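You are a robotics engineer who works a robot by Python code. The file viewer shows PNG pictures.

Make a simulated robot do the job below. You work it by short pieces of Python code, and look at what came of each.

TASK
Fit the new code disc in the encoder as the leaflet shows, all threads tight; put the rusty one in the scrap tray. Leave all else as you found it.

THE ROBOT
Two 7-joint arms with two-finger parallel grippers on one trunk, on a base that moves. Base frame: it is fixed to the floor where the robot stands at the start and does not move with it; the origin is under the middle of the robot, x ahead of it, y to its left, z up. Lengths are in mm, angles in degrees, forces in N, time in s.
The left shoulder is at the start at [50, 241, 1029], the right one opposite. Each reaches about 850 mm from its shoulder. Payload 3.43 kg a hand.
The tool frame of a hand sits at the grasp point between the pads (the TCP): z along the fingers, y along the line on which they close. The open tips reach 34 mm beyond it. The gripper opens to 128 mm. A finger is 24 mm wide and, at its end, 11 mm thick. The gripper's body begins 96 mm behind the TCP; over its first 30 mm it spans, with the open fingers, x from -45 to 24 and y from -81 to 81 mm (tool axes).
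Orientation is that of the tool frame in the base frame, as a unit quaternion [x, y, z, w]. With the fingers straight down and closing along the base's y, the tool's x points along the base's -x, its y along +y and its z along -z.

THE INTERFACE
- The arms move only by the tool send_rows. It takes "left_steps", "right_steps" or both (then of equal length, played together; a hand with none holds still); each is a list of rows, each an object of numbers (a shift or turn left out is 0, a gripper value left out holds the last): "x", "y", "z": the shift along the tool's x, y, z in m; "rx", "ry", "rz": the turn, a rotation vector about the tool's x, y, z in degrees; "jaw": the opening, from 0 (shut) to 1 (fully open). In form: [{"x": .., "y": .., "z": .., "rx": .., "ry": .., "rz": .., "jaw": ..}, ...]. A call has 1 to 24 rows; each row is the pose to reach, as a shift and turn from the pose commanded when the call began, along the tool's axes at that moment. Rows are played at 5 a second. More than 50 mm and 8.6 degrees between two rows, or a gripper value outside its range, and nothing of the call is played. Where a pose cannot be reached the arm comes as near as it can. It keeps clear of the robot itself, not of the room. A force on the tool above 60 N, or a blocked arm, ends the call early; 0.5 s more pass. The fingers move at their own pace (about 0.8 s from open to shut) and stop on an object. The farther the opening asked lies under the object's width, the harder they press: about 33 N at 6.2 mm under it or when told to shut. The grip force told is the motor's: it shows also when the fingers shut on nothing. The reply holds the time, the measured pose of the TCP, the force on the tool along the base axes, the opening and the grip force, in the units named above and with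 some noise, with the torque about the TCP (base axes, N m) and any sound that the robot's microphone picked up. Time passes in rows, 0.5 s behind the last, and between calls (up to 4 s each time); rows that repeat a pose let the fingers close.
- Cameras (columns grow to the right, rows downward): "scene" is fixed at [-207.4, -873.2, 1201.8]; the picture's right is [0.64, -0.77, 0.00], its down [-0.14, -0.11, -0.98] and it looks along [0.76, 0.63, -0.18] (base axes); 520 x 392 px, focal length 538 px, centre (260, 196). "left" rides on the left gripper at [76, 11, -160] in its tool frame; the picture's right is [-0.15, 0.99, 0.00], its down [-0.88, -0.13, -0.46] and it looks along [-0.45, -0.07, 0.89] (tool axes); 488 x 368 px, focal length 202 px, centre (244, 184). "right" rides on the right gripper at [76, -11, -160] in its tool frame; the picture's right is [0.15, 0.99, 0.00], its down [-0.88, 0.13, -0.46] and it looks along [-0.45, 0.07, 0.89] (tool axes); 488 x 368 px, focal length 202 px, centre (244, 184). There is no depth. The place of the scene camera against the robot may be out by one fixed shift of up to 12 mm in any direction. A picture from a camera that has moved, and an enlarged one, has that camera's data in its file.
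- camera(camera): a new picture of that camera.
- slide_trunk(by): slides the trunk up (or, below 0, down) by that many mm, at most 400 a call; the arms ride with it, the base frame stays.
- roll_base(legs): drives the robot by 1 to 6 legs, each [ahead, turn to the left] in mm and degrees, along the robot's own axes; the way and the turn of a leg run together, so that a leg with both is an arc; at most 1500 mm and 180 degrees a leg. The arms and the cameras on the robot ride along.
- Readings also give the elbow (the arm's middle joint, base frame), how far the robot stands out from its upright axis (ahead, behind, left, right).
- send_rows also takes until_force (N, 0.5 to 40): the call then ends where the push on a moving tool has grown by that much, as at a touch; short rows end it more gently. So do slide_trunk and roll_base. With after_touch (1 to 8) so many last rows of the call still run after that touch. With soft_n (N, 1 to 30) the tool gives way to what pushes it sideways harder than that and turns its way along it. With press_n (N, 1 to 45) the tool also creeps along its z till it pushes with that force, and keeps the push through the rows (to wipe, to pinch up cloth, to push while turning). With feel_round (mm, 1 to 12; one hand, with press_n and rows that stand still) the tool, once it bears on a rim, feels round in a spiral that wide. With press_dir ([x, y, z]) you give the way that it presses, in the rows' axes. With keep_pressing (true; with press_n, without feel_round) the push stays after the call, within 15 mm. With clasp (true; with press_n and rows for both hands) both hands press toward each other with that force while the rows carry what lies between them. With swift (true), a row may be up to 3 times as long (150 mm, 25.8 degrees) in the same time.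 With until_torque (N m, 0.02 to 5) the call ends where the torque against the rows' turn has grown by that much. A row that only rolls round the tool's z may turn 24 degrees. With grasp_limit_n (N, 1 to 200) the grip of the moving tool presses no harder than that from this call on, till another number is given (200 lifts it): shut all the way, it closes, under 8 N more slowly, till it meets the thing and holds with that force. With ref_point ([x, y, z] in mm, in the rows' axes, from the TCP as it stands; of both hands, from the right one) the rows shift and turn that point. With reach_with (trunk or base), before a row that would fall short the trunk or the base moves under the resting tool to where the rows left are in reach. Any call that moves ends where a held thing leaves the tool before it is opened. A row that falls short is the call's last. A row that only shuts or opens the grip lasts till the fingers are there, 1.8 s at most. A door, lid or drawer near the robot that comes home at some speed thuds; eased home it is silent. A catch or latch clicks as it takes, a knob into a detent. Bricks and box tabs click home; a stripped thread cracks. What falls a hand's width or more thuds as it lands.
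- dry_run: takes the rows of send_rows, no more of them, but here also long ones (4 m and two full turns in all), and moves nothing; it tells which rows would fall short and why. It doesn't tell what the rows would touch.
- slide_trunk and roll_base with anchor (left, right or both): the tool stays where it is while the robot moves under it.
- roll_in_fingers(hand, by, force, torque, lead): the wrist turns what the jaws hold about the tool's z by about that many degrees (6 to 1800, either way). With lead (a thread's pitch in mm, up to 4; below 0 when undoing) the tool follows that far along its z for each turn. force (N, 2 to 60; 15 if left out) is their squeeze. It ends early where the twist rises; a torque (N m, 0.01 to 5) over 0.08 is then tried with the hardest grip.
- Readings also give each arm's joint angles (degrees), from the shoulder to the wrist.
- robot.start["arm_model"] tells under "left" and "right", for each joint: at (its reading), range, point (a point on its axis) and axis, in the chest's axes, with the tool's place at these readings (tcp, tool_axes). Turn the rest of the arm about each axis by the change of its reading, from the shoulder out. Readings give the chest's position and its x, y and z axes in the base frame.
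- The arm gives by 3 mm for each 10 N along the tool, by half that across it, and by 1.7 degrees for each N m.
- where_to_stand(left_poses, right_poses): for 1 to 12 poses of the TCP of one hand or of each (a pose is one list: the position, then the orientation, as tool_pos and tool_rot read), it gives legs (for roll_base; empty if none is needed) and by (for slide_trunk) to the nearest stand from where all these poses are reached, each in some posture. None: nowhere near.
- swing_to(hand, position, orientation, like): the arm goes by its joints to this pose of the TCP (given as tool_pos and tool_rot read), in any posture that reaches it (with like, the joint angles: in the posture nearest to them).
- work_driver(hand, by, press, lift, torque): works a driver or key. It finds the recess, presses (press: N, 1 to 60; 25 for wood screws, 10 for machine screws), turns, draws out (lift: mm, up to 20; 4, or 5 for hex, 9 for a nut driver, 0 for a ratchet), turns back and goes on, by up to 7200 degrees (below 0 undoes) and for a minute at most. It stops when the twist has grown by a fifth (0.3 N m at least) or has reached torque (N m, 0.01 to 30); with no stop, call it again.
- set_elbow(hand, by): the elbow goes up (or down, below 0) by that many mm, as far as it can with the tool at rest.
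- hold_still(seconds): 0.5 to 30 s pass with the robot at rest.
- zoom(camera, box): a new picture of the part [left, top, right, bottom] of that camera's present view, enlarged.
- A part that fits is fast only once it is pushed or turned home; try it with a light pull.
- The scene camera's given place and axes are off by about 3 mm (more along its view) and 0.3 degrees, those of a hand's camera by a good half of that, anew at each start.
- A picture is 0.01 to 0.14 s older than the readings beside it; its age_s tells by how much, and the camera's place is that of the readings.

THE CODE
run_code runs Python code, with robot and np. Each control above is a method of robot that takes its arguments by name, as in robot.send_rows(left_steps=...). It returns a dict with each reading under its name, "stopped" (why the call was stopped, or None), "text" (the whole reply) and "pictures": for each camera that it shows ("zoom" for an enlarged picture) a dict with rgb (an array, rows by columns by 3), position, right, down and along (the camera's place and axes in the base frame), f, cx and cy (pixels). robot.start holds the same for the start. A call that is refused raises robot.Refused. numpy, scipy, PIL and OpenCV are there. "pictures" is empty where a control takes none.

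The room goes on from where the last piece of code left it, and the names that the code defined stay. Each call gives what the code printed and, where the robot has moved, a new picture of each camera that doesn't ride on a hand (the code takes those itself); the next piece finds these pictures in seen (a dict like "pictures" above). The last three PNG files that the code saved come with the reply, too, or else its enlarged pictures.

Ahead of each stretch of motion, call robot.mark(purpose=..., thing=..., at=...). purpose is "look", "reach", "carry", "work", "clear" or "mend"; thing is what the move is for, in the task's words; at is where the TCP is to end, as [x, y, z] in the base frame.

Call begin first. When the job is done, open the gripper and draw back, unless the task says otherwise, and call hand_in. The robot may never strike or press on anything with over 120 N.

Request:
begin()

```text
The code runs in /workdir/runs/start0.
time_s: 0.0
left_tool_pos: [469.5, 5.8, 1038.3]
left_tool_rot: [-0.001, 1.0, 0.0, 0.0]
left_contact_force: [0.2, -0.6, -0.5]
left_torque: [0.01, 0.01, -0.06]
left_finger_gap: 128.1
left_grasp_force: 0.0
left_joint angles: [110.4, 3.7, -72.7, 63.2, 101.2, -115.2, 65.2]
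left_elbow: [338.8, 240.7, 1140.6]
right_tool_pos: [366.3, -352.4, 1030.1]
right_tool_rot: [0.002, 1.0, 0.0, 0.0]
right_contact_force: [-1.2, -0.4, -0.1]
right_torque: [0.01, 0.01, 0.01]
right_finger_gap: 128.0
right_grasp_force: 0.1
right_joint angles: [-9.8, 126.8, 31.1, 103.3, -50.3, 96.9, -150.7]
right_elbow: [98.8, -479.3, 1218.5]
trunk travel left (down, up): [-200.0, 201.0]
robot x, y, heading: [-2.1, -0.4, -0.1]
stands out: [516.0, 280.0, 312.0, 557.0]
chest position: [1.3, 0.7, 1028.2]
chest axes: [[1.0, 0.0, 0.0], [0.0, 1.0, 0.0], [0.0, 0.0, 1.0]]
at 0 s; pictures: scene
```

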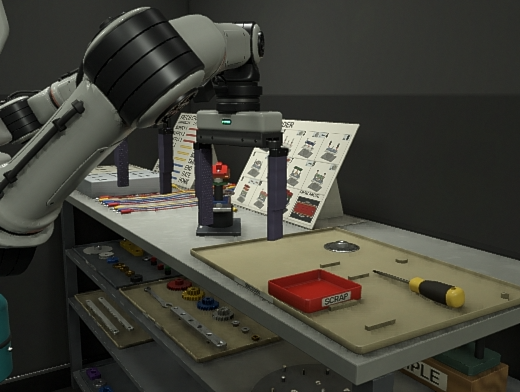

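```python
from PIL import Image
import numpy as np
def save(p,name,scale=1):
    im=Image.fromarray(p['rgb'])
    if scale!=1: im=im.resize((im.width*scale,im.height*scale),Image.LANCZOS)
    im.save(name)
print({k:(v if k!='pictures' else list(v)) for k,v in robot.start.items()})
L=robot.camera(camera='left')['pictures']['left']; R=robot.camera(camera='right')['pictures']['right']
save(L,'L.png',2); save(R,'R.png',2)
z=robot.zoom(camera='scene',box=[220,110,370,240])['pictures']['zoom']
print({k:v for k,v in z.items() if k!='rgb'}, z['rgb'].shape)
save(z,'z.png',2)
```

```text
{'stopped': None, 'text': 'time_s: 0.0\nleft_tool_pos: [469.5, 5.8, 1038.3]\nleft_tool_rot: [-0.001, 1.0, 0.0, 0.0]\nleft_contact_force: [0.2, -0.6, -0.5]\nleft_torque: [0.01, 0.01, -0.06]\nleft_finger_gap: 128.1\nleft_grasp_force: 0.0\nleft_joint angles: [110.4, 3.7, -72.7, 63.2, 101.2, -115.2, 65.2]\nleft_elbow: [338.8, 240.7, 1140.6]\nright_tool_pos: [366.3, -352.4, 1030.1]\nright_tool_rot: [0.002, 1.0, 0.0, 0.0]\nright_contact_force: [-1.2, -0.4, -0.1]\nright_torque: [0.01, 0.01, 0.01]\nright_finger_gap: 128.0\nright_grasp_force: 0.1\nright_joint angles: [-9.8, 126.8, 31.1, 103.3, -50.3, 96.9, -150.7]\nright_elbow: [98.8, -479.3, 1218.5]\ntrunk travel left (down, up): [-200.0, 201.0]\nrobot x, y, heading: [-2.1, -0.4, -0.1]\nstands out: [516.0, 280.0, 312.0, 557.0]\nchest position: [1.3, 0.7, 1028.2]\nchest axes: [[1.0, 0.0, 0.0], [0.0, 1.0, 0.0], [0.0, 0.0, 1.0]]', 'time_s': 0.0, 'left_tool_pos': [469.5, 5.8, 1038.3], 'left_tool_rot': [-0.001, 1.0, 0.0, 0.0], 'left_contact_force': [0.2, -0.6, -0.5], 'left_torque': [0.01, 0.01, -0.06], 'left_finger_gap': 128.1, 'left_grasp_force': 0.0, 'left_joint angles': [110.4, 3.7, -72.7, 63.2, 101.2, -115.2, 65.2], 'left_elbow': [338.8, 240.7, 1140.6], 'right_tool_pos':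 [366.3, -352.4, 1030.1], 'right_tool_rot': [0.002, 1.0, 0.0, 0.0], 'right_contact_force': [-1.2, -0.4, -0.1], 'right_torque': [0.01, 0.01, 0.01], 'right_finger_gap': 128.0, 'right_grasp_force': 0.1, 'right_joint angles': [-9.8, 126.8, 31.1, 103.3, -50.3, 96.9, -150.7], 'right_elbow': [98.8, -479.3, 1218.5], 'trunk travel left (down, up)': [-200.0, 201.0], 'robot x, y, heading': [-2.1, -0.4, -0.1], 'stands out': [516.0, 280.0, 312.0, 557.0], 'chest position': [1.3, 0.7, 1028.2], 'chest axes': [[1.0, 0.0, 0.0], [0.0, 1.0, 0.0], [0.0, 0.0, 1.0]], 'pictures': ['scene', 'right', 'left'], 'arm_model': {'left': {'at': [110.42, 3.74, -72.69, 63.19, 101.17, -115.17, 65.18], 'range': [[-66.0, 170.0], [-23.0, 147.0], [-147.0, 147.0], [2.0, 144.0], [-164.0, 164.0], [-115.0, 115.0], [-172.0, 172.0]], 'point': [[50.0, 176.8, 0.0], [50.0, 241.2, 0.0], [137.0, 247.2, 32.4], [339.0, 242.3, 113.9], [392.7, 173.3, 158.3], [470.4, 5.8, 245.0], [470.4, 5.8, 190.0]], 'axis': [[0.0, -1.0, 0.0], [-0.3489, 0.0, 0.9372], [-0.9352, -0.0652, -0.3481], [0.3513, -0.297, -0.8879], [-0.3812, 0.8209, -0.4253], [-0.907, -0.4211, 0.0002], [0.0002, 0.0002, 1.0]], 'slides': [False, False, False, False, False, False, False], 'tcp': [470.4, 5.8, 9.0], 'tool_axes': [[-1.0, -0.0015, 0.0002], [-0.0015, 1.0, -0.0002], [-0.0002, -0.0002, -1.0]]}, 'right': {'at': [-9.79, 126.75, 31.05, 103.26, -50.34, 96.87, -150.75], 'range': [[-66.0, 170.0], [-23.0, 147.0], [-147.0, 147.0], [2.0, 144.0], [-164.0, 164.0], [-115.0, 115.0], [-172.0, 172.0]], 'point': [[50.0, -176.7, 0.0], [50.0, -241.1, 0.0], [59.5, -315.7, 54.8], [99.8, -483.4, 188.0], [189.2, -451.1, 212.2], [366.0, -352.3, 236.5], [366.0, -352.3, 181.5]], 'axis': [[0.0, -1.0, 0.0], [-0.9854, 0.0, 0.1701], [0.1018, -0.8012, 0.5896], [-0.3916, 0.5126, 0.7641], [0.8668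, 0.4842, 0.1194], [-0.4876, 0.8731, -0.0003], [-0.0001, -0.0004, -1.0]], 'slides': [False, False, False, False, False, False, False], 'tcp': [366.0, -352.4, 0.5], 'tool_axes': [[-1.0, 0.0012, 0.0001], [0.0012, 1.0, -0.0004], [-0.0001, -0.0004, -1.0]]}}}
{'position': array([-207.4, -873.2, 1201.8]), 'right': array([ 0.6406, -0.7679,  0.    ]), 'down': array([-0.1376, -0.1148, -0.9838]), 'along': array([ 0.7554,  0.6302, -0.1792]), 'f': 1623.8, 'cx': 154.5, 'cy': 259.3, 'age_s': 0.104} (392, 520, 3)
at 0 s; pictures: L.png, R.png, z.png
```

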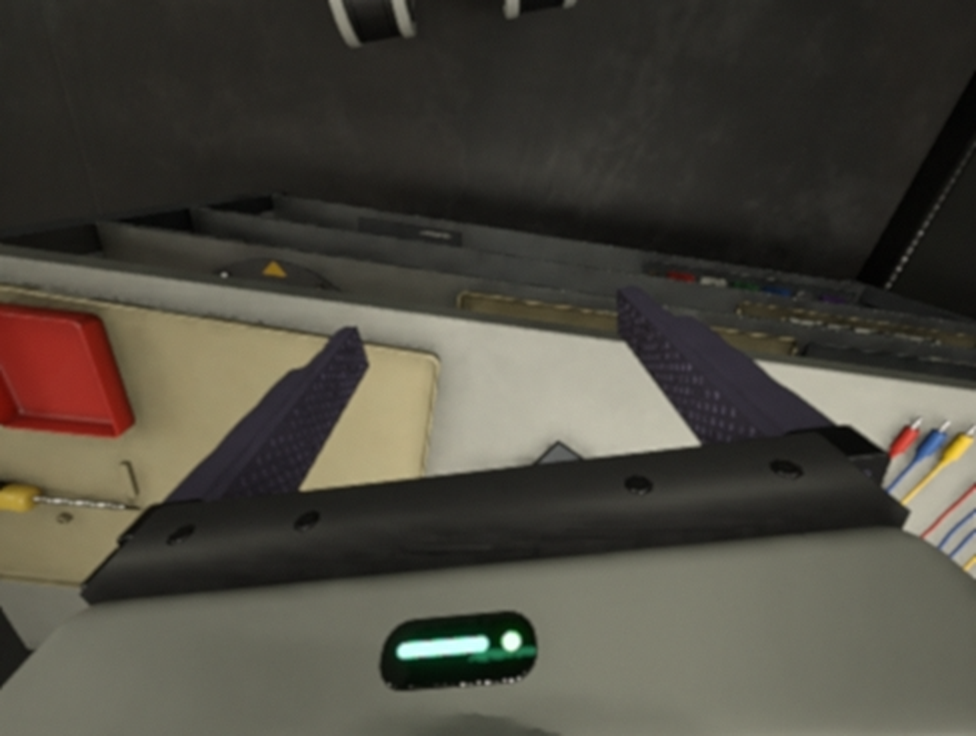

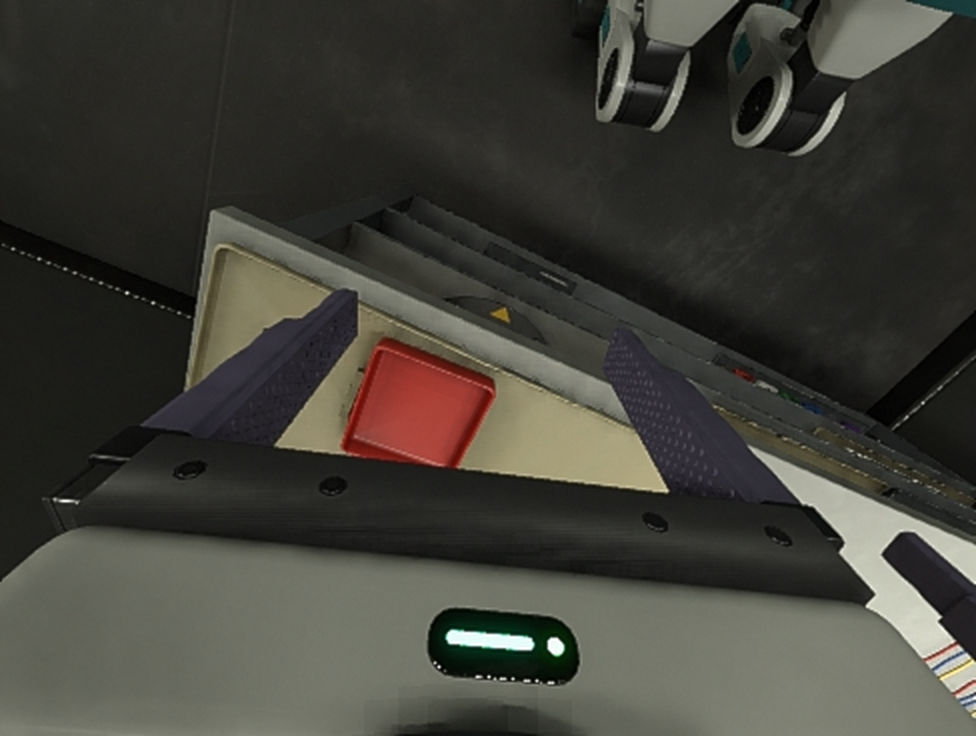

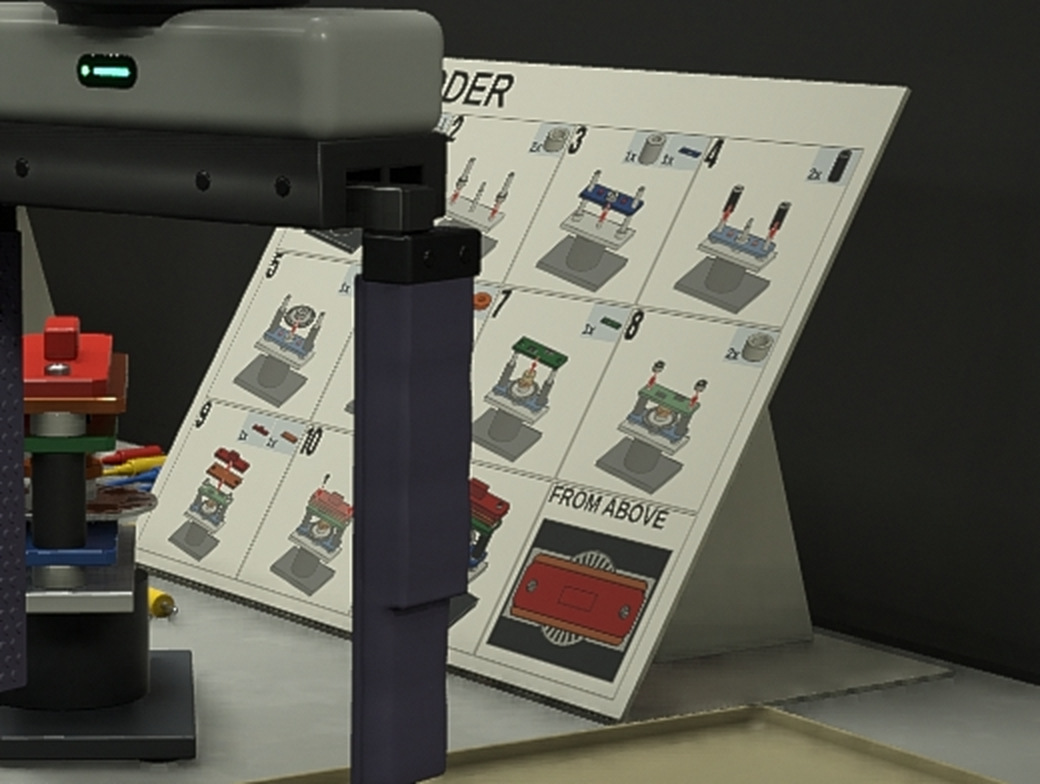

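```python
def Z(box,name,cam='scene',s=2):
    z=robot.zoom(camera=cam,box=box)['pictures']['zoom']; save(z,name,s); return z
z1=Z([185,155,265,245],'z1.png')
z2=Z([280,125,365,189],'z2.png')
z3=Z([280,165,365,229],'z3.png')
```

```text
at 0 s; pictures: z1.png, z2.png, z3.png
```

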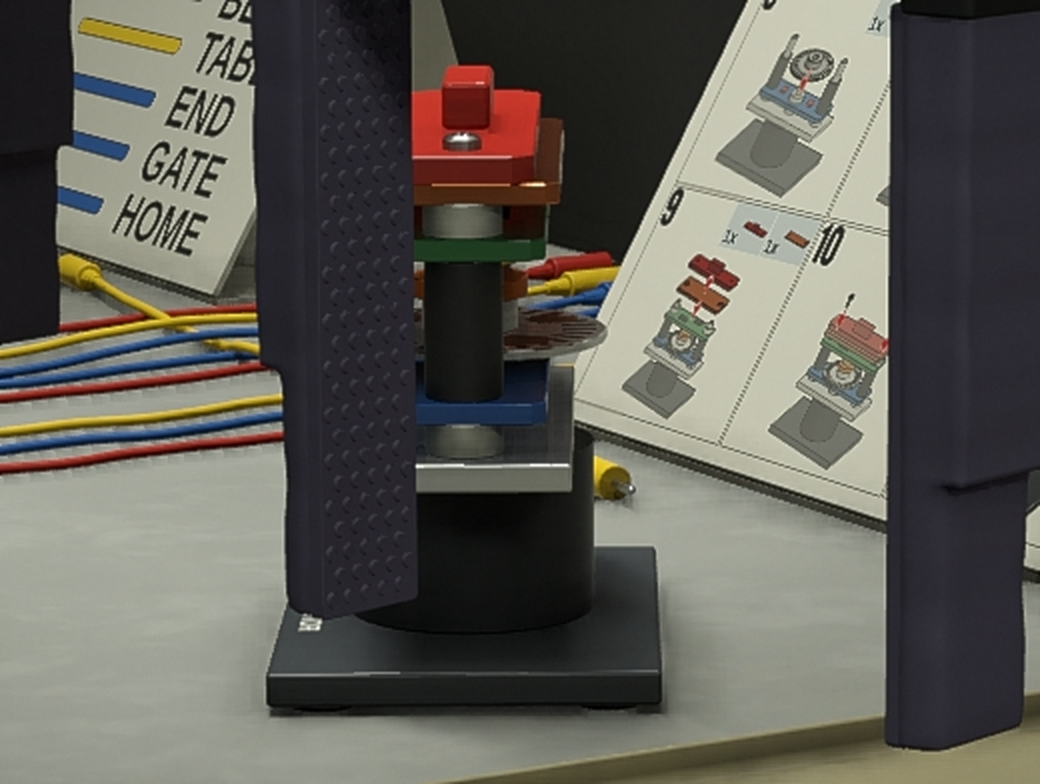

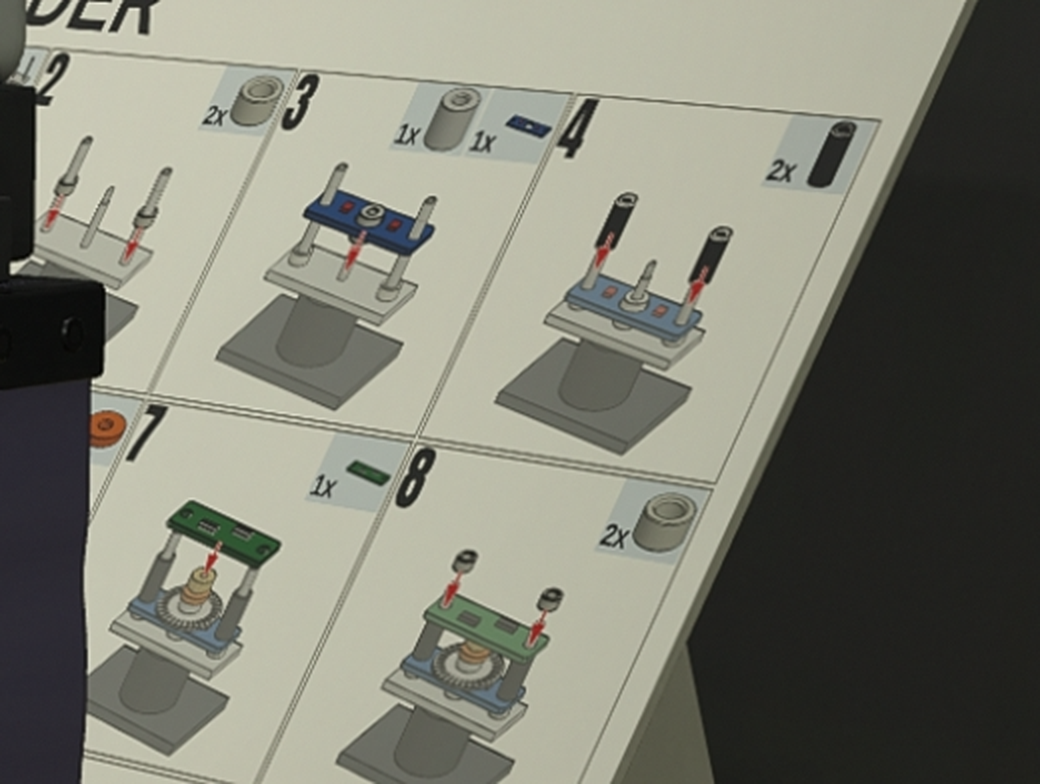

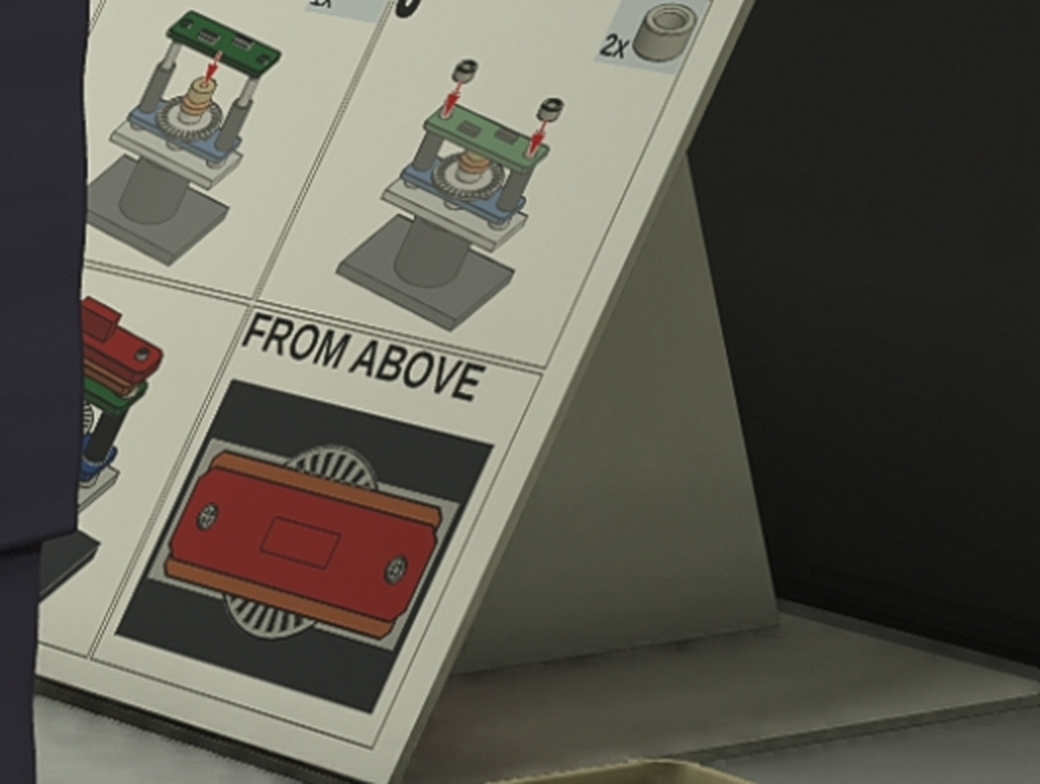

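```python
z4=Z([300,220,400,295],'z1.png')
z5=Z([350,240,480,340],'z2.png')
z6=Z([190,200,520,392],'z3.png')
```

```text
at 0 s; pictures: z1.png, z2.png, z3.png
```

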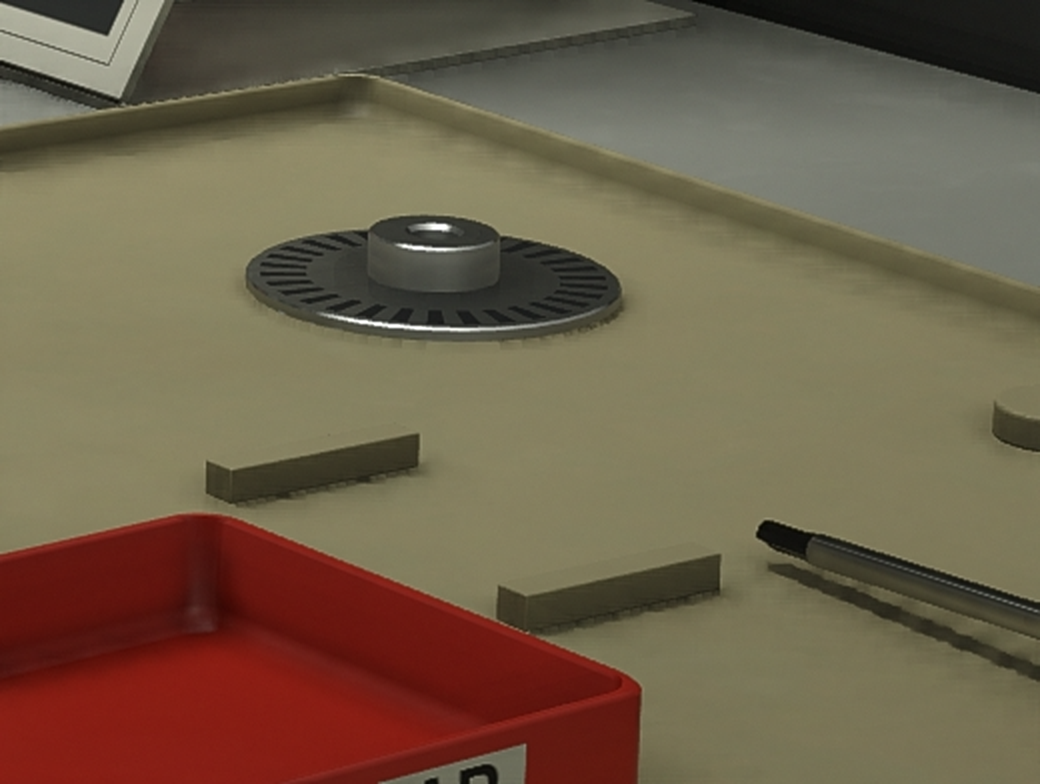

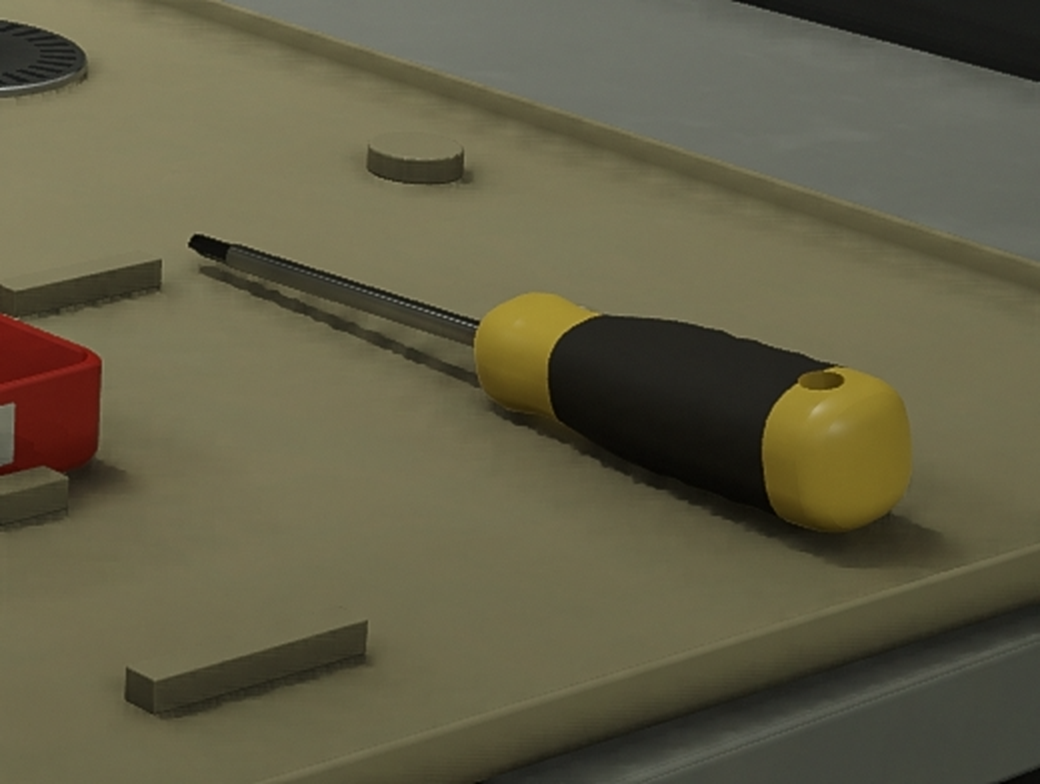

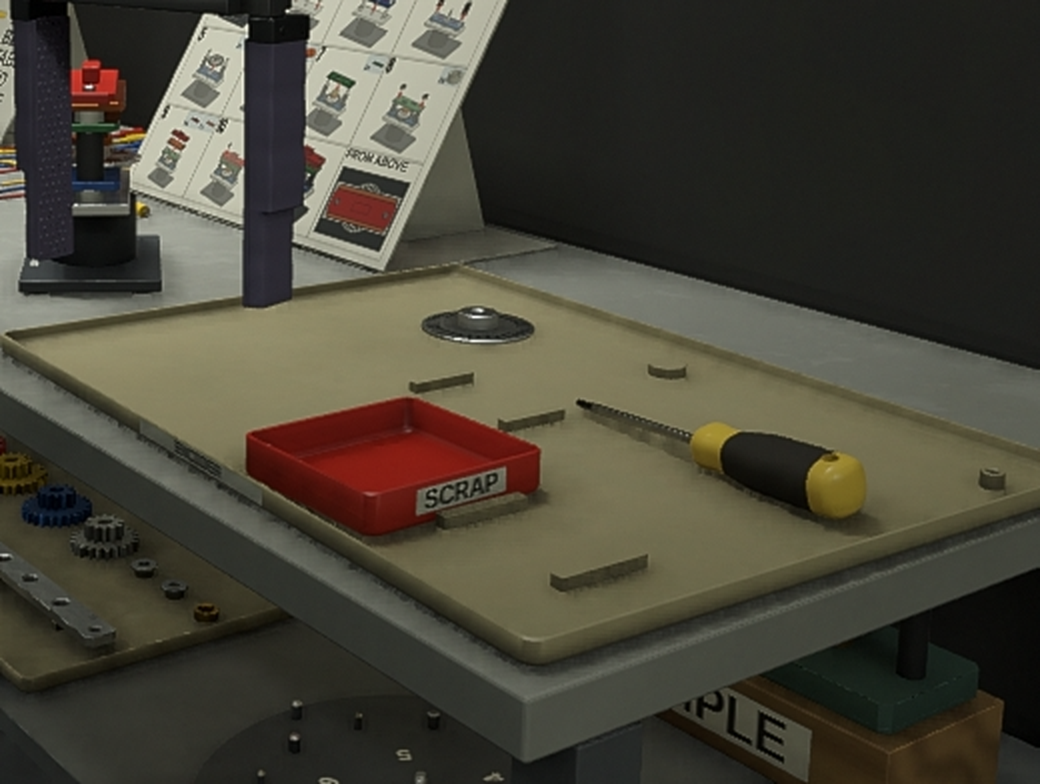

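```python
from scipy.spatial.transform import Rotation as Rot
def ray(p,u,v,s=1):
    # u,v in picture px (scaled by s)
    u=(u+0.5)/s-0.5 if False else u/s; v=v/s
    d=np.array(p['along'])+np.array(p['right'])*(u-p['cx'])/p['f']+np.array(p['down'])*(v-p['cy'])/p['f']
    return np.array(p['position'],float), d/np.linalg.norm(d)
def onz(p,u,v,z,s=2):
    o,d=ray(p,u,v,s); return o+d*(z-o[2])/d[2]
def tri(*rs):
    A=np.zeros((3,3)); b=np.zeros(3)
    for o,d in rs:
        M=np.eye(3)-np.outer(d,d); A+=M; b+=M@o
    x=np.linalg.solve(A,b)
    return x,[float(np.linalg.norm((np.eye(3)-np.outer(d,d))@(x-o))) for o,d in rs]
def proj(p,X,s=2):
    q=np.array(X,float)-p['position']
    w=q@p['along']
    return np.array([p['cx']+p['f']*(q@p['right'])/w, p['cy']+p['f']*(q@p['down'])/w])*s
np.set_printoptions(precision=1,suppress=True)
z7=Z([440,260,520,320],'z1.png')
zR=Z([150,140,270,240],'z2.png',cam='right')
zL=Z([0,130,120,310],'z3.png',cam='left')
for q in (z7,zR,zL): print({k:v for k,v in q.items() if k!='rgb'},q['rgb'].shape)
```

```text
{'position': array([-207.4, -873.2, 1201.8]), 'right': array([ 0.6, -0.8,  0. ]), 'down': array([-0.1, -0.1, -1. ]), 'along': array([ 0.8,  0.6, -0.2]), 'f': 3500.3, 'cx': -1170.0, 'cy': -415.0, 'age_s': 0.104} (392, 520, 3)
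{'position': array([ 290. , -363.3, 1189.1]), 'right': array([-0.1,  1. , -0. ]), 'down': array([0.9, 0.1, 0.5]), 'along': array([ 0.5,  0.1, -0.9]), 'f': 742.1, 'cx': 369.1, 'cy': 161.9, 'age_s': 0.106} (368, 488, 3)
{'position': array([ 394.4,   16. , 1196.5]), 'right': array([0.1, 1. , 0. ]), 'down': array([ 0.9, -0.1,  0.5]), 'along': array([ 0.4, -0.1, -0.9]), 'f': 412.3, 'cx': 498.8, 'cy': 110.4, 'age_s': 0.097} (368, 488, 3)
at 0 s; pictures: z1.png, z2.png, z3.png
```

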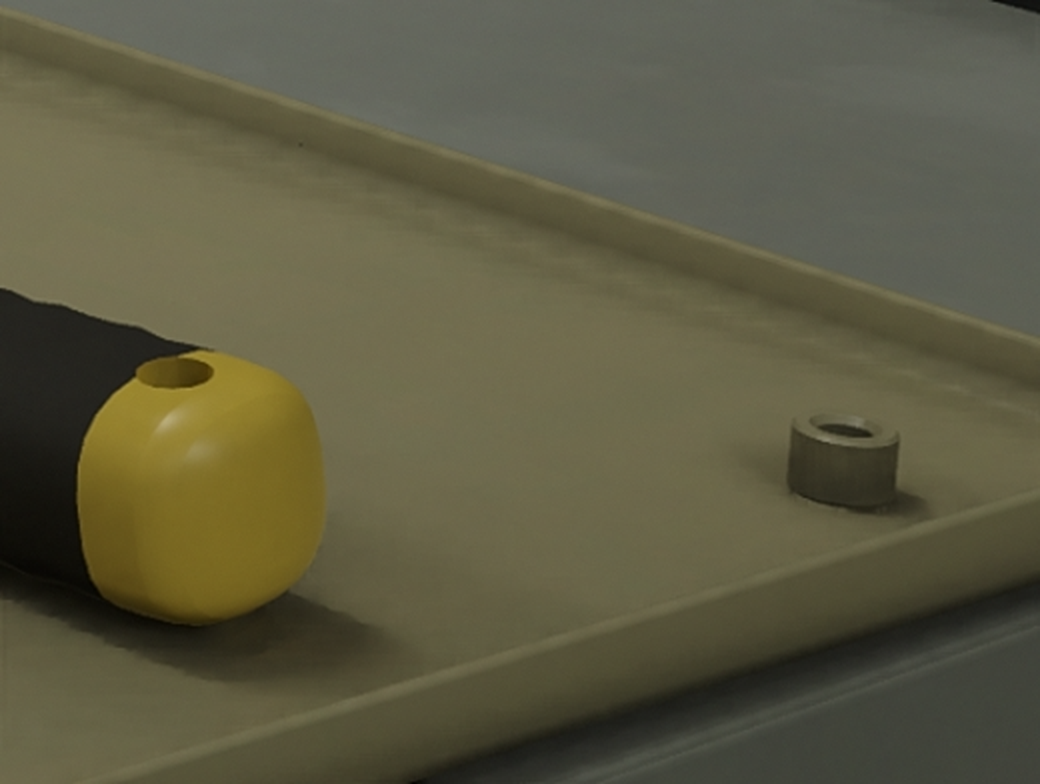

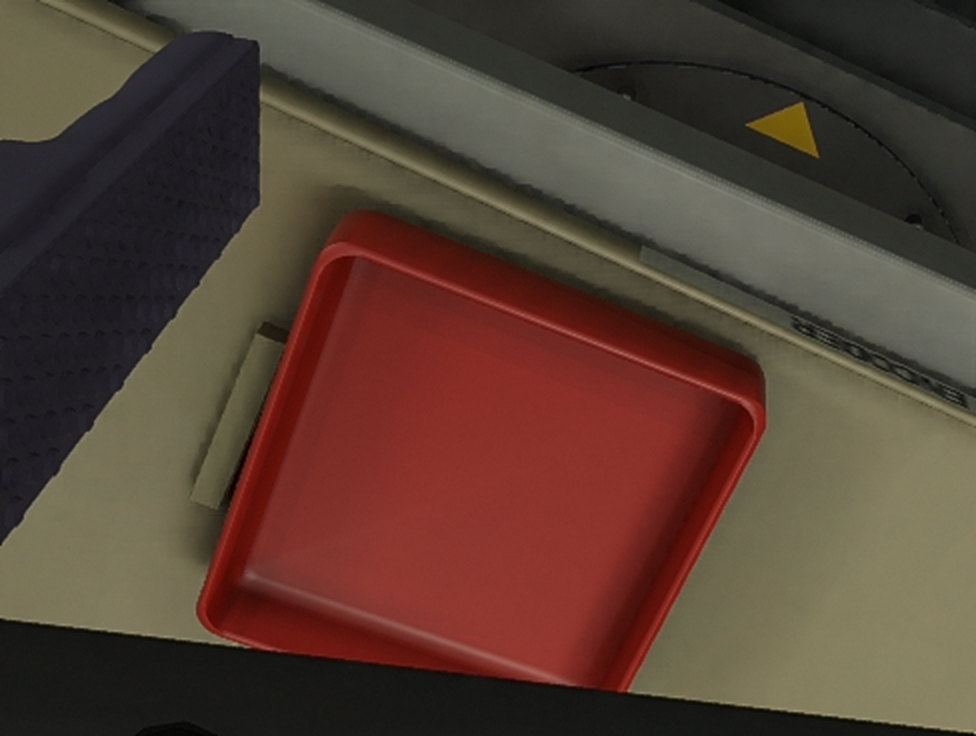

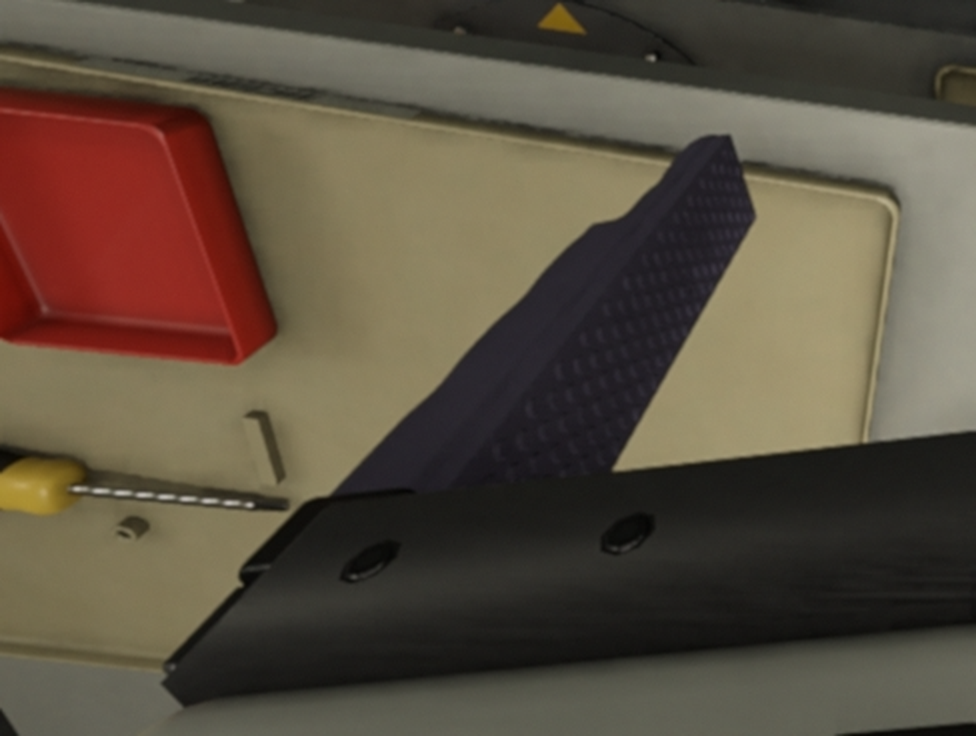

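```python
print('tray near',tri(ray(z6,370,497,2),ray(zR,332,243,2)))
print('tray left',tri(ray(z6,247,434,2),ray(zR,765,412,2),ray(zL,160,128,2)))
print('tray right',tri(ray(z6,540,450,2),ray(zR,200,622,2)))
print('tray far',tri(ray(z6,411,398,2),ray(zL,240,362,2)))
print('mat corner near-left',tri(ray(z6,3,335,2),ray(zL,897,200,2)))
print('mat corner near-right',tri(ray(z6,535,645,2),ray(R,218,245,2)))
print('table corner',tri(ray(z6,527,703,2),ray(R,211,210,2)))
print('tip',tri(ray(z5,190,241,2),ray(zL,288,505,2)))
print('neck',tri(ray(z5,478,335,2),ray(zL,70,489,2)))
print('rib1',tri(ray(z4,218,465,2),ray(zL,253,415,2)))
print('rib2',tri(ray(z4,512,592,2),ray(zL,253,415,2)))
print('rib3',tri(ray(z6,440,512,2),ray(zR,268,338,2)))
```

```text
tray near (array([ 432. , -431.7,  898.7]), [1.3311140235120547, 1.3311140235120595])
tray left (array([ 462.5, -329.7,  894.7]), [5.55827682331601, 2.7593425438267936, 5.440035427986913])
tray right (array([ 540.6, -462.3,  898.6]), [2.2219261585538406, 2.2219261585538503])
tray far (array([ 572.8, -359.8,  894.6]), [4.833295333936496, 4.8332953339368006])
mat corner near-left (array([542.1, -50.7, 882.9]), [5.646278568116576, 5.646278568116532])
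mat corner near-right (array([ 374.8, -554.4,  882.4]), [1.3520615939645875, 1.3520615939645273])
table corner (array([ 352.9, -563.8,  868.8]), [1.1837782619157284, 1.1837782619158663])
tip (array([ 675.3, -410.5,  876.2]), [5.524632428636564, 5.524632428636675])
neck (array([ 639.1, -501.4,  884.6]), [3.5145805741893077, 3.5145805741892424])
rib1 (array([ 590.9, -353. ,  902.8]), [0.8534503768087968, 0.853450376809077])
rib2 (array([ 615.1, -394.5,  876.8]), [5.596092287115815, 5.596092287115985])
rib3 (array([ 465.8, -449.6,  884.9]), [1.9555045942273086, 1.9555045942273634])
at 0 s; pictures: none, as the robot has not moved
```

```python
print('enc base corner', tri(ray(z1,303,552,2),ray(L,558,441,2)))
for n,(u,v) in dict(a=(268,708),b=(662,703)).items(): print(n,onz(z1,u,v,872))
for n,(u,v) in dict(a=(268,676),b=(662,673),c=(655,547)).items(): print(n,onz(z1,u,v,882))
print('Lcorner',onz(L,558,441,882))
for n,(p,u,v,z) in dict(disc=(z4,434,282,877),rib1a=(z4,218,465,882),rib1b=(z4,408,430,882),rib2a=(z4,512,592,882),rib2b=(z4,706,549,882),boss=(z5,415,146,881),rib4a=(z5,140,675,882),rib4b=(z5,352,616,882),sock=(z7,845,430,885),butt=(z5,850,460,890),tip=(z5,190,241,884),matfar=(z4,358,76,882),leafR=(z4,122,103,871)).items(): print(n,onz(p,u,v,z))
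print('sock L',onz(zL,127,532,885), onz(zL,288,505,884))
sc=robot.camera(camera='scene')['pictures']['scene']; save(sc,'s.png',2)
z8=Z([60,100,260,250],'z1.png')
```

```text
enc base corner (array([637.4,  36.2, 913.7]), [19.4657533677215, 19.465753367721682])
a [665.6  56.8 872. ]
b [739.9 -23.7 872. ]
a [663.4  54.2 882. ]
b [735.9 -27.4 882. ]
c [853.7  80.8 882. ]
Lcorner [641.1  48.5 882. ]
disc [ 794.3 -273.3  877. ]
rib1a [ 644.1 -317.8  882. ]
rib1b [ 685.8 -333.5  882. ]
rib2a [ 615.8 -397.7  882. ]
rib2b [ 658.6 -412.2  882. ]
boss [ 784.5 -419.9  881. ]
rib4a [ 443.8 -527.6  882. ]
rib4b [ 493.  -545.1  882. ]
sock [ 701.5 -641.8  885. ]
butt [ 611.8 -595.   890. ]
tip [ 668.9 -417.   884. ]
matfar [ 925.2 -172.2  882. ]
leafR [ 903.1 -118.6  871. ]
sock L [ 667. -485.  885.] [ 662.1 -392.6  884. ]
at 0 s; pictures: s.png, z1.png
```

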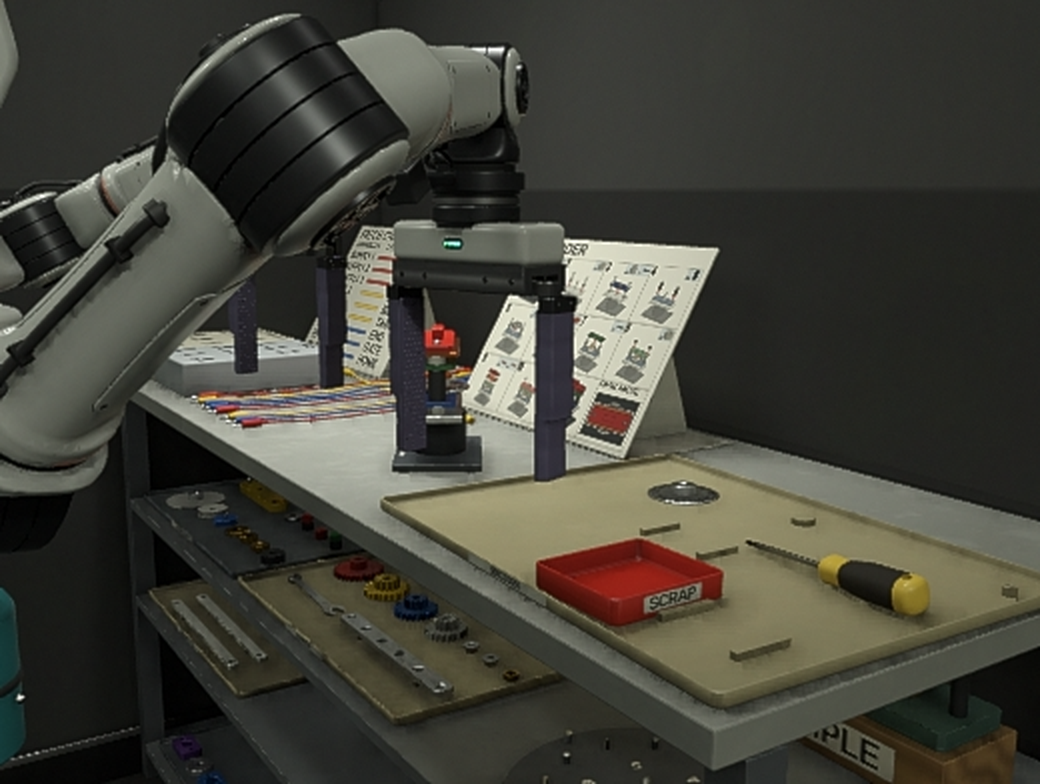

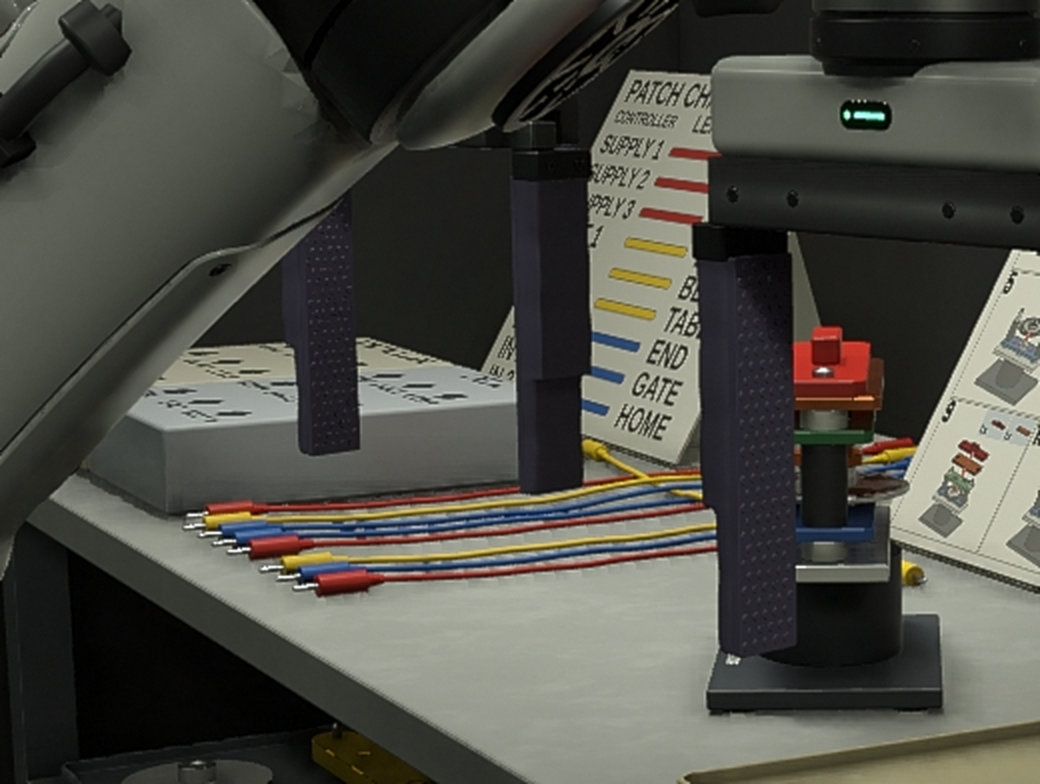

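```python
st=robot.start
def T(st,h): return np.array(st[h+'_tool_pos'],float), Rot.from_quat(st[h+'_tool_rot']).as_matrix()
for h,p in (('right',z1),('left',z8)):
    P,Rm=T(st,h)
    for y in (64,75,-64,-75):
        print(h,y,[proj(p,P+Rm@np.array([x,y,34])) for x in (12,-12)])
za=Z([190,205,225,231],'z1.png'); zb=Z([258,222,293,248],'z2.png'); zc=Z([110,165,180,205],'z3.png')
for h,p in (('right',za),('right',zb),('left',zc)):
    P,Rm=T(st,h)
    for y in (64,75,-64,-75):
        print(h,y,[proj(p,P+Rm@np.array([x,y,34])) for x in (12,-12)])
```

```text
right 64 [array([321.1, 684.5]), array([417.3, 659.3])]
right 75 [array([278.1, 674.6]), array([374.4, 649.9])]
right -64 [array([880.2, 812.4]), array([973.4, 781.5])]
right -75 [array([934. , 824.7]), array([1026.7,  793.3])]
left 64 [array([302.1, 487.8]), array([351.1, 479.9])]
left 75 [array([285.8, 484.8]), array([334.7, 477. ])]
left -64 [array([507.8, 525.8]), array([557. , 516.7])]
left -75 [array([527. , 529.3]), array([576.2, 520.1])]
right 64 [array([361.8, 854.6]), array([689.9, 768.7])]
right 75 [array([215.2, 821. ]), array([543.7, 736.5])]
right -64 [array([2269. , 1290.9]), array([2586.9, 1185.6])]
right -75 [array([2452.4, 1332.8]), array([2768.8, 1225.6])]
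right 64 [array([-1658.8,   349.6]), array([-1330.7,   263.7])]
right 75 [array([-1805.4,   316. ]), array([-1476.9,   231.5])]
right -64 [array([248.4, 785.9]), array([566.3, 680.6])]
right -75 [array([431.8, 827.8]), array([748.2, 720.6])]
left 64 [array([120.3, 517. ]), array([260.3, 494.6])]
left 75 [array([ 73.6, 508.4]), array([213.5, 486.3])]
left -64 [array([708.1, 625.7]), array([848.7, 599.7])]
left -75 [array([762.9, 635.8]), array([903.4, 609.5])]
at 0 s; pictures: z1.png, z2.png, z3.png
```

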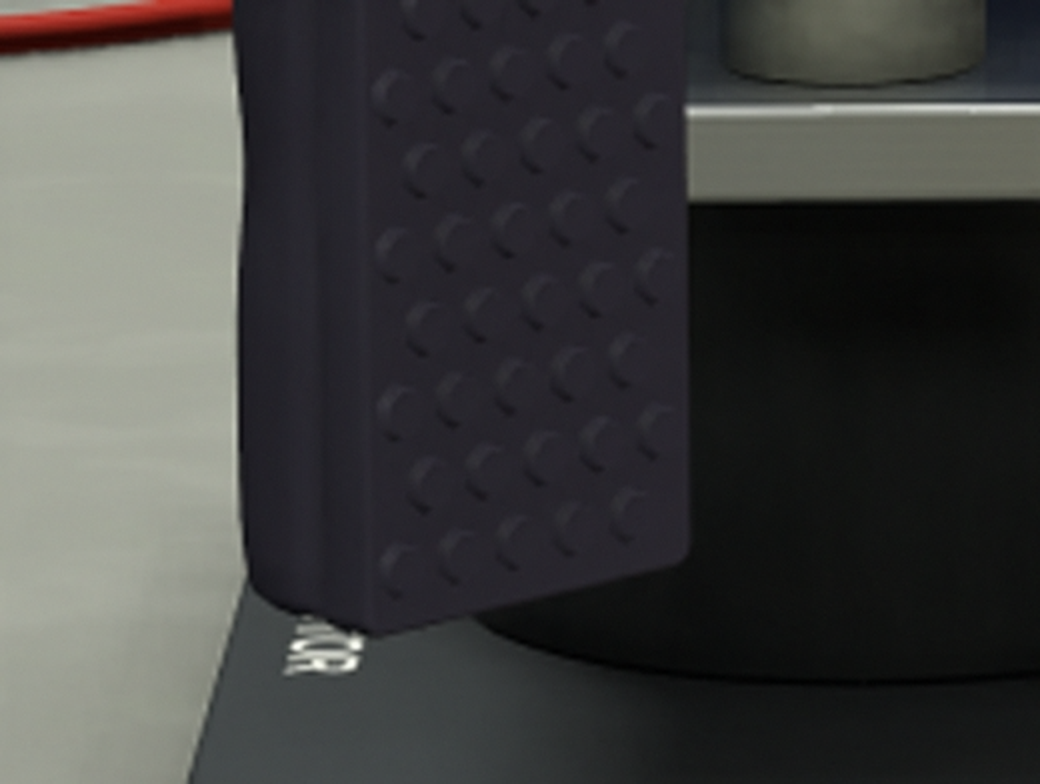

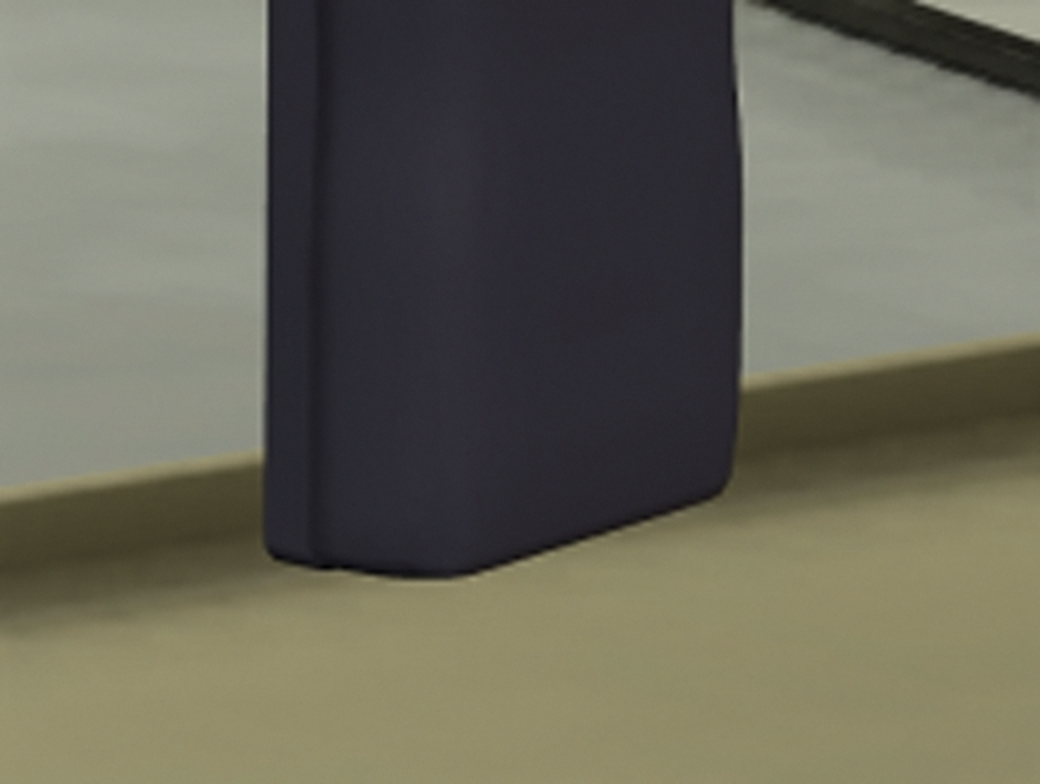

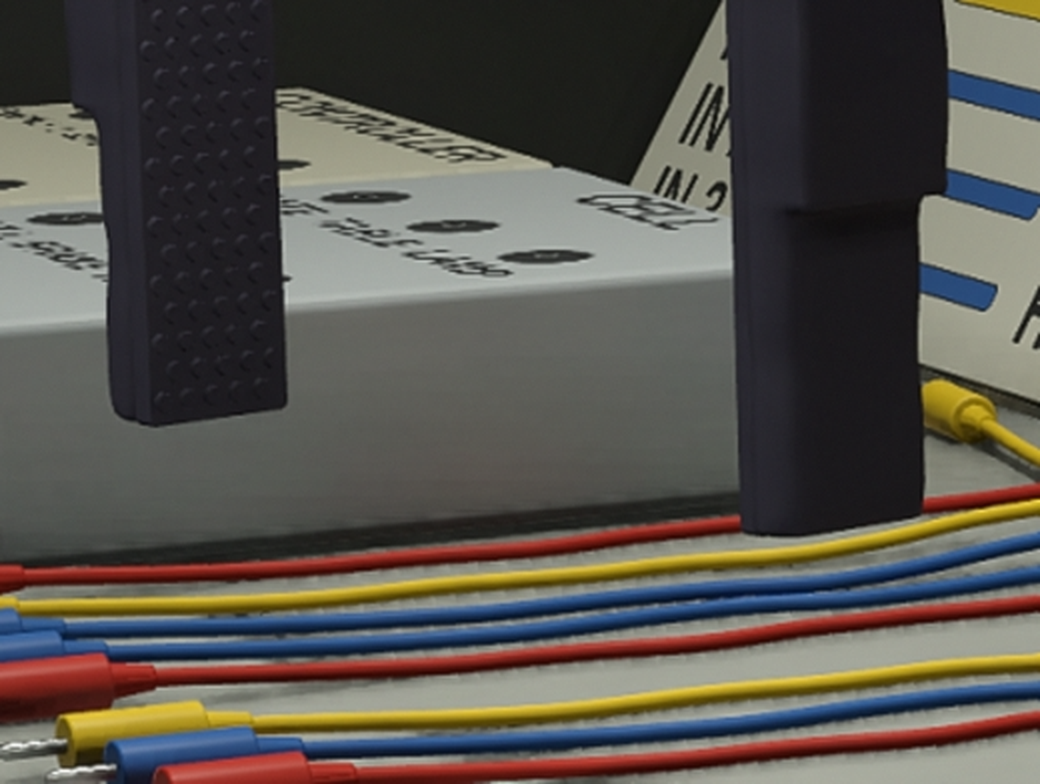

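```python
from scipy.optimize import least_squares
PR,RR=T(st,'right'); PL,RL=T(st,'left')
obs=[(za,(372,636),PR+RR@[12,64,34]),(za,(689,558),PR+RR@[-12,64,34]),(zb,(266,562),PR+RR@[12,-64,34]),
     (zc,(152,427),PL+RL@[12,64,34]),(zc,(287,408),PL+RL@[-12,64,34]),(zc,(742,532),PL+RL@[12,-64,34])]
pairs=[((z6,370,497),ray(zR,332,243,2)),((z6,247,434),ray(zR,765,412,2)),((z6,247,434),ray(zL,160,128,2)),((z6,540,450),ray(zR,200,622,2)),
((z6,411,398),ray(zL,240,362,2)),((z6,3,335),ray(zL,897,200,2)),((z6,527,703),ray(R,211,210,2)),((z5,190,241),ray(zL,288,505,2)),((z4,512,592),ray(zL,253,415,2))]
def corr(p,x):
    q=dict(p); Rm=Rot.from_rotvec(np.radians(x[3:6])).as_matrix()
    q['position']=np.array(p['position'])+x[:3]
    for k in ('right','down','along'): q[k]=Rm@np.array(p[k])
    return q
def res(x):
    r=[]
    for p,uv,X in obs:
        o,d=ray(corr(p,x),*uv,2); r+=list(np.cross(d,X-o)/0.7)
    for (p,u,v),(o2,d2) in pairs:
        o,d=ray(corr(p,x),u,v,2); n=np.cross(d,d2); r.append((o-o2)@n/np.linalg.norm(n)/2)
    r+=list(x[:3]/8)+list(x[3:]/0.3)
    return r
SC=least_squares(res,np.zeros(6)); np.set_printoptions(precision=2); print(SC.x,np.array(res(SC.x))); SC=SC.x
np.set_printoptions(precision=1)
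C=lambda p:corr(p,SC)
for (p,u,v),r2 in pairs: print(tri(ray(C(p),u,v,2),r2))
```

```text
[-0.98 -7.49 -5.58 -0.23  0.17  0.41] [-0.35  0.09 -0.71 -0.3  -0.22 -1.53  0.39  0.14  1.4   0.    0.02  0.12
  0.26 -0.35 -0.78  0.09  0.33  1.71  1.15  0.72 -1.    1.32 -0.1  -1.14
  0.8  -0.52 -0.8  -0.12 -0.94 -0.7  -0.78  0.57  1.37]
(array([ 435.4, -432.6,  887.2]), [1.1461232068135092, 1.1461232068134204])
(array([ 464.5, -331.1,  887.8]), [0.7161470068417939, 0.7161470068416589])
(array([ 462.1, -331.2,  887.5]), [0.9977175981815207, 0.9977175981814568])
(array([ 545.6, -463.1,  888.1]), [1.3199095872466262, 1.3199095872466635])
(array([ 572.6, -362.9,  887.1]), [0.10453349312088396, 0.1045334931206656])
(array([543.2, -50.4, 871.3]), [1.1420492263205764, 1.1420492263204833])
(array([ 353.3, -568. ,  859.3]), [0.7965463253411884, 0.7965463253411648])
(array([ 675.6, -412.9,  869. ]), [0.5210884592730569, 0.5210884592730614])
(array([ 615.1, -397.4,  869.4]), [0.8004702835130919, 0.8004702835130081])
at 0 s; pictures: none, as the robot has not moved
```

```python
for n,(u,v) in dict(a=(268,676),b=(662,673),c=(655,547)).items(): print(n,onz(C(z1),u,v,871))
print('Lcorner',onz(L,558,441,871), tri(ray(C(z1),268,676,2),ray(L,558,441,2)))
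for n,(p,u,v,z) in dict(disc=(z4,434,282,866),rib1a=(z4,218,465,870),rib1b=(z4,408,430,870),rib2a=(z4,512,592,870),rib2b=(z4,706,549,870),rib3a=(z6,440,512,870),boss=(z5,415,146,869),rib4a=(z5,140,675,870),rib4b=(z5,352,616,870),sock=(z7,845,430,873),butt=(z5,850,460,879),tip=(z5,190,241,869),matfar=(z4,358,76,871),leafR=(z4,122,103,860),leafL=(z1,575,425,860)).items(): print(n,onz(C(p),u,v,z))
print('sock L',onz(zL,127,532,873), onz(zL,288,505,869))
print('neck',tri(ray(C(z5),478,335,2),ray(zL,70,489,2)))
ze=Z([203,158,243,188],'z1.png'); zf=Z([203,183,243,213],'z2.png'); zg=Z([228,150,288,215],'z3.png')
```

```text
a [652.2  48.8 871. ]
b [725.4 -31.7 871. ]
c [839.5  74.7 871. ]
Lcorner [649.7  49.7 871. ] (array([651.4,  49.3, 870.4]), [1.112348823865427, 1.1123488238655135])
disc [ 787.9 -275.1  866. ]
rib1a [ 642.3 -317.7  870. ]
rib1b [ 684.2 -333.3  870. ]
rib2a [ 615.5 -397.7  870. ]
rib2b [ 658.4 -412.1  870. ]
rib3a [ 475.8 -446.   870. ]
boss [ 784.1 -419.4  869. ]
rib4a [ 445.5 -528.4  870. ]
rib4b [ 495.2 -545.9  870. ]
sock [ 705.6 -642.1  873. ]
butt [ 612.6 -596.3  879. ]
tip [ 677.  -412.5  869. ]
matfar [ 915.3 -174.7  871. ]
leafR [ 892.4 -121.8  860. ]
leafL [1002.   261.6  860. ]
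sock L [ 677.6 -504.3  873. ] [ 675.  -412.2  869. ]
neck (array([ 639.1, -504.5,  877.9]), [1.1631723739360051, 1.1631723739361874])
at 0 s; pictures: z1.png, z2.png, z3.png
```

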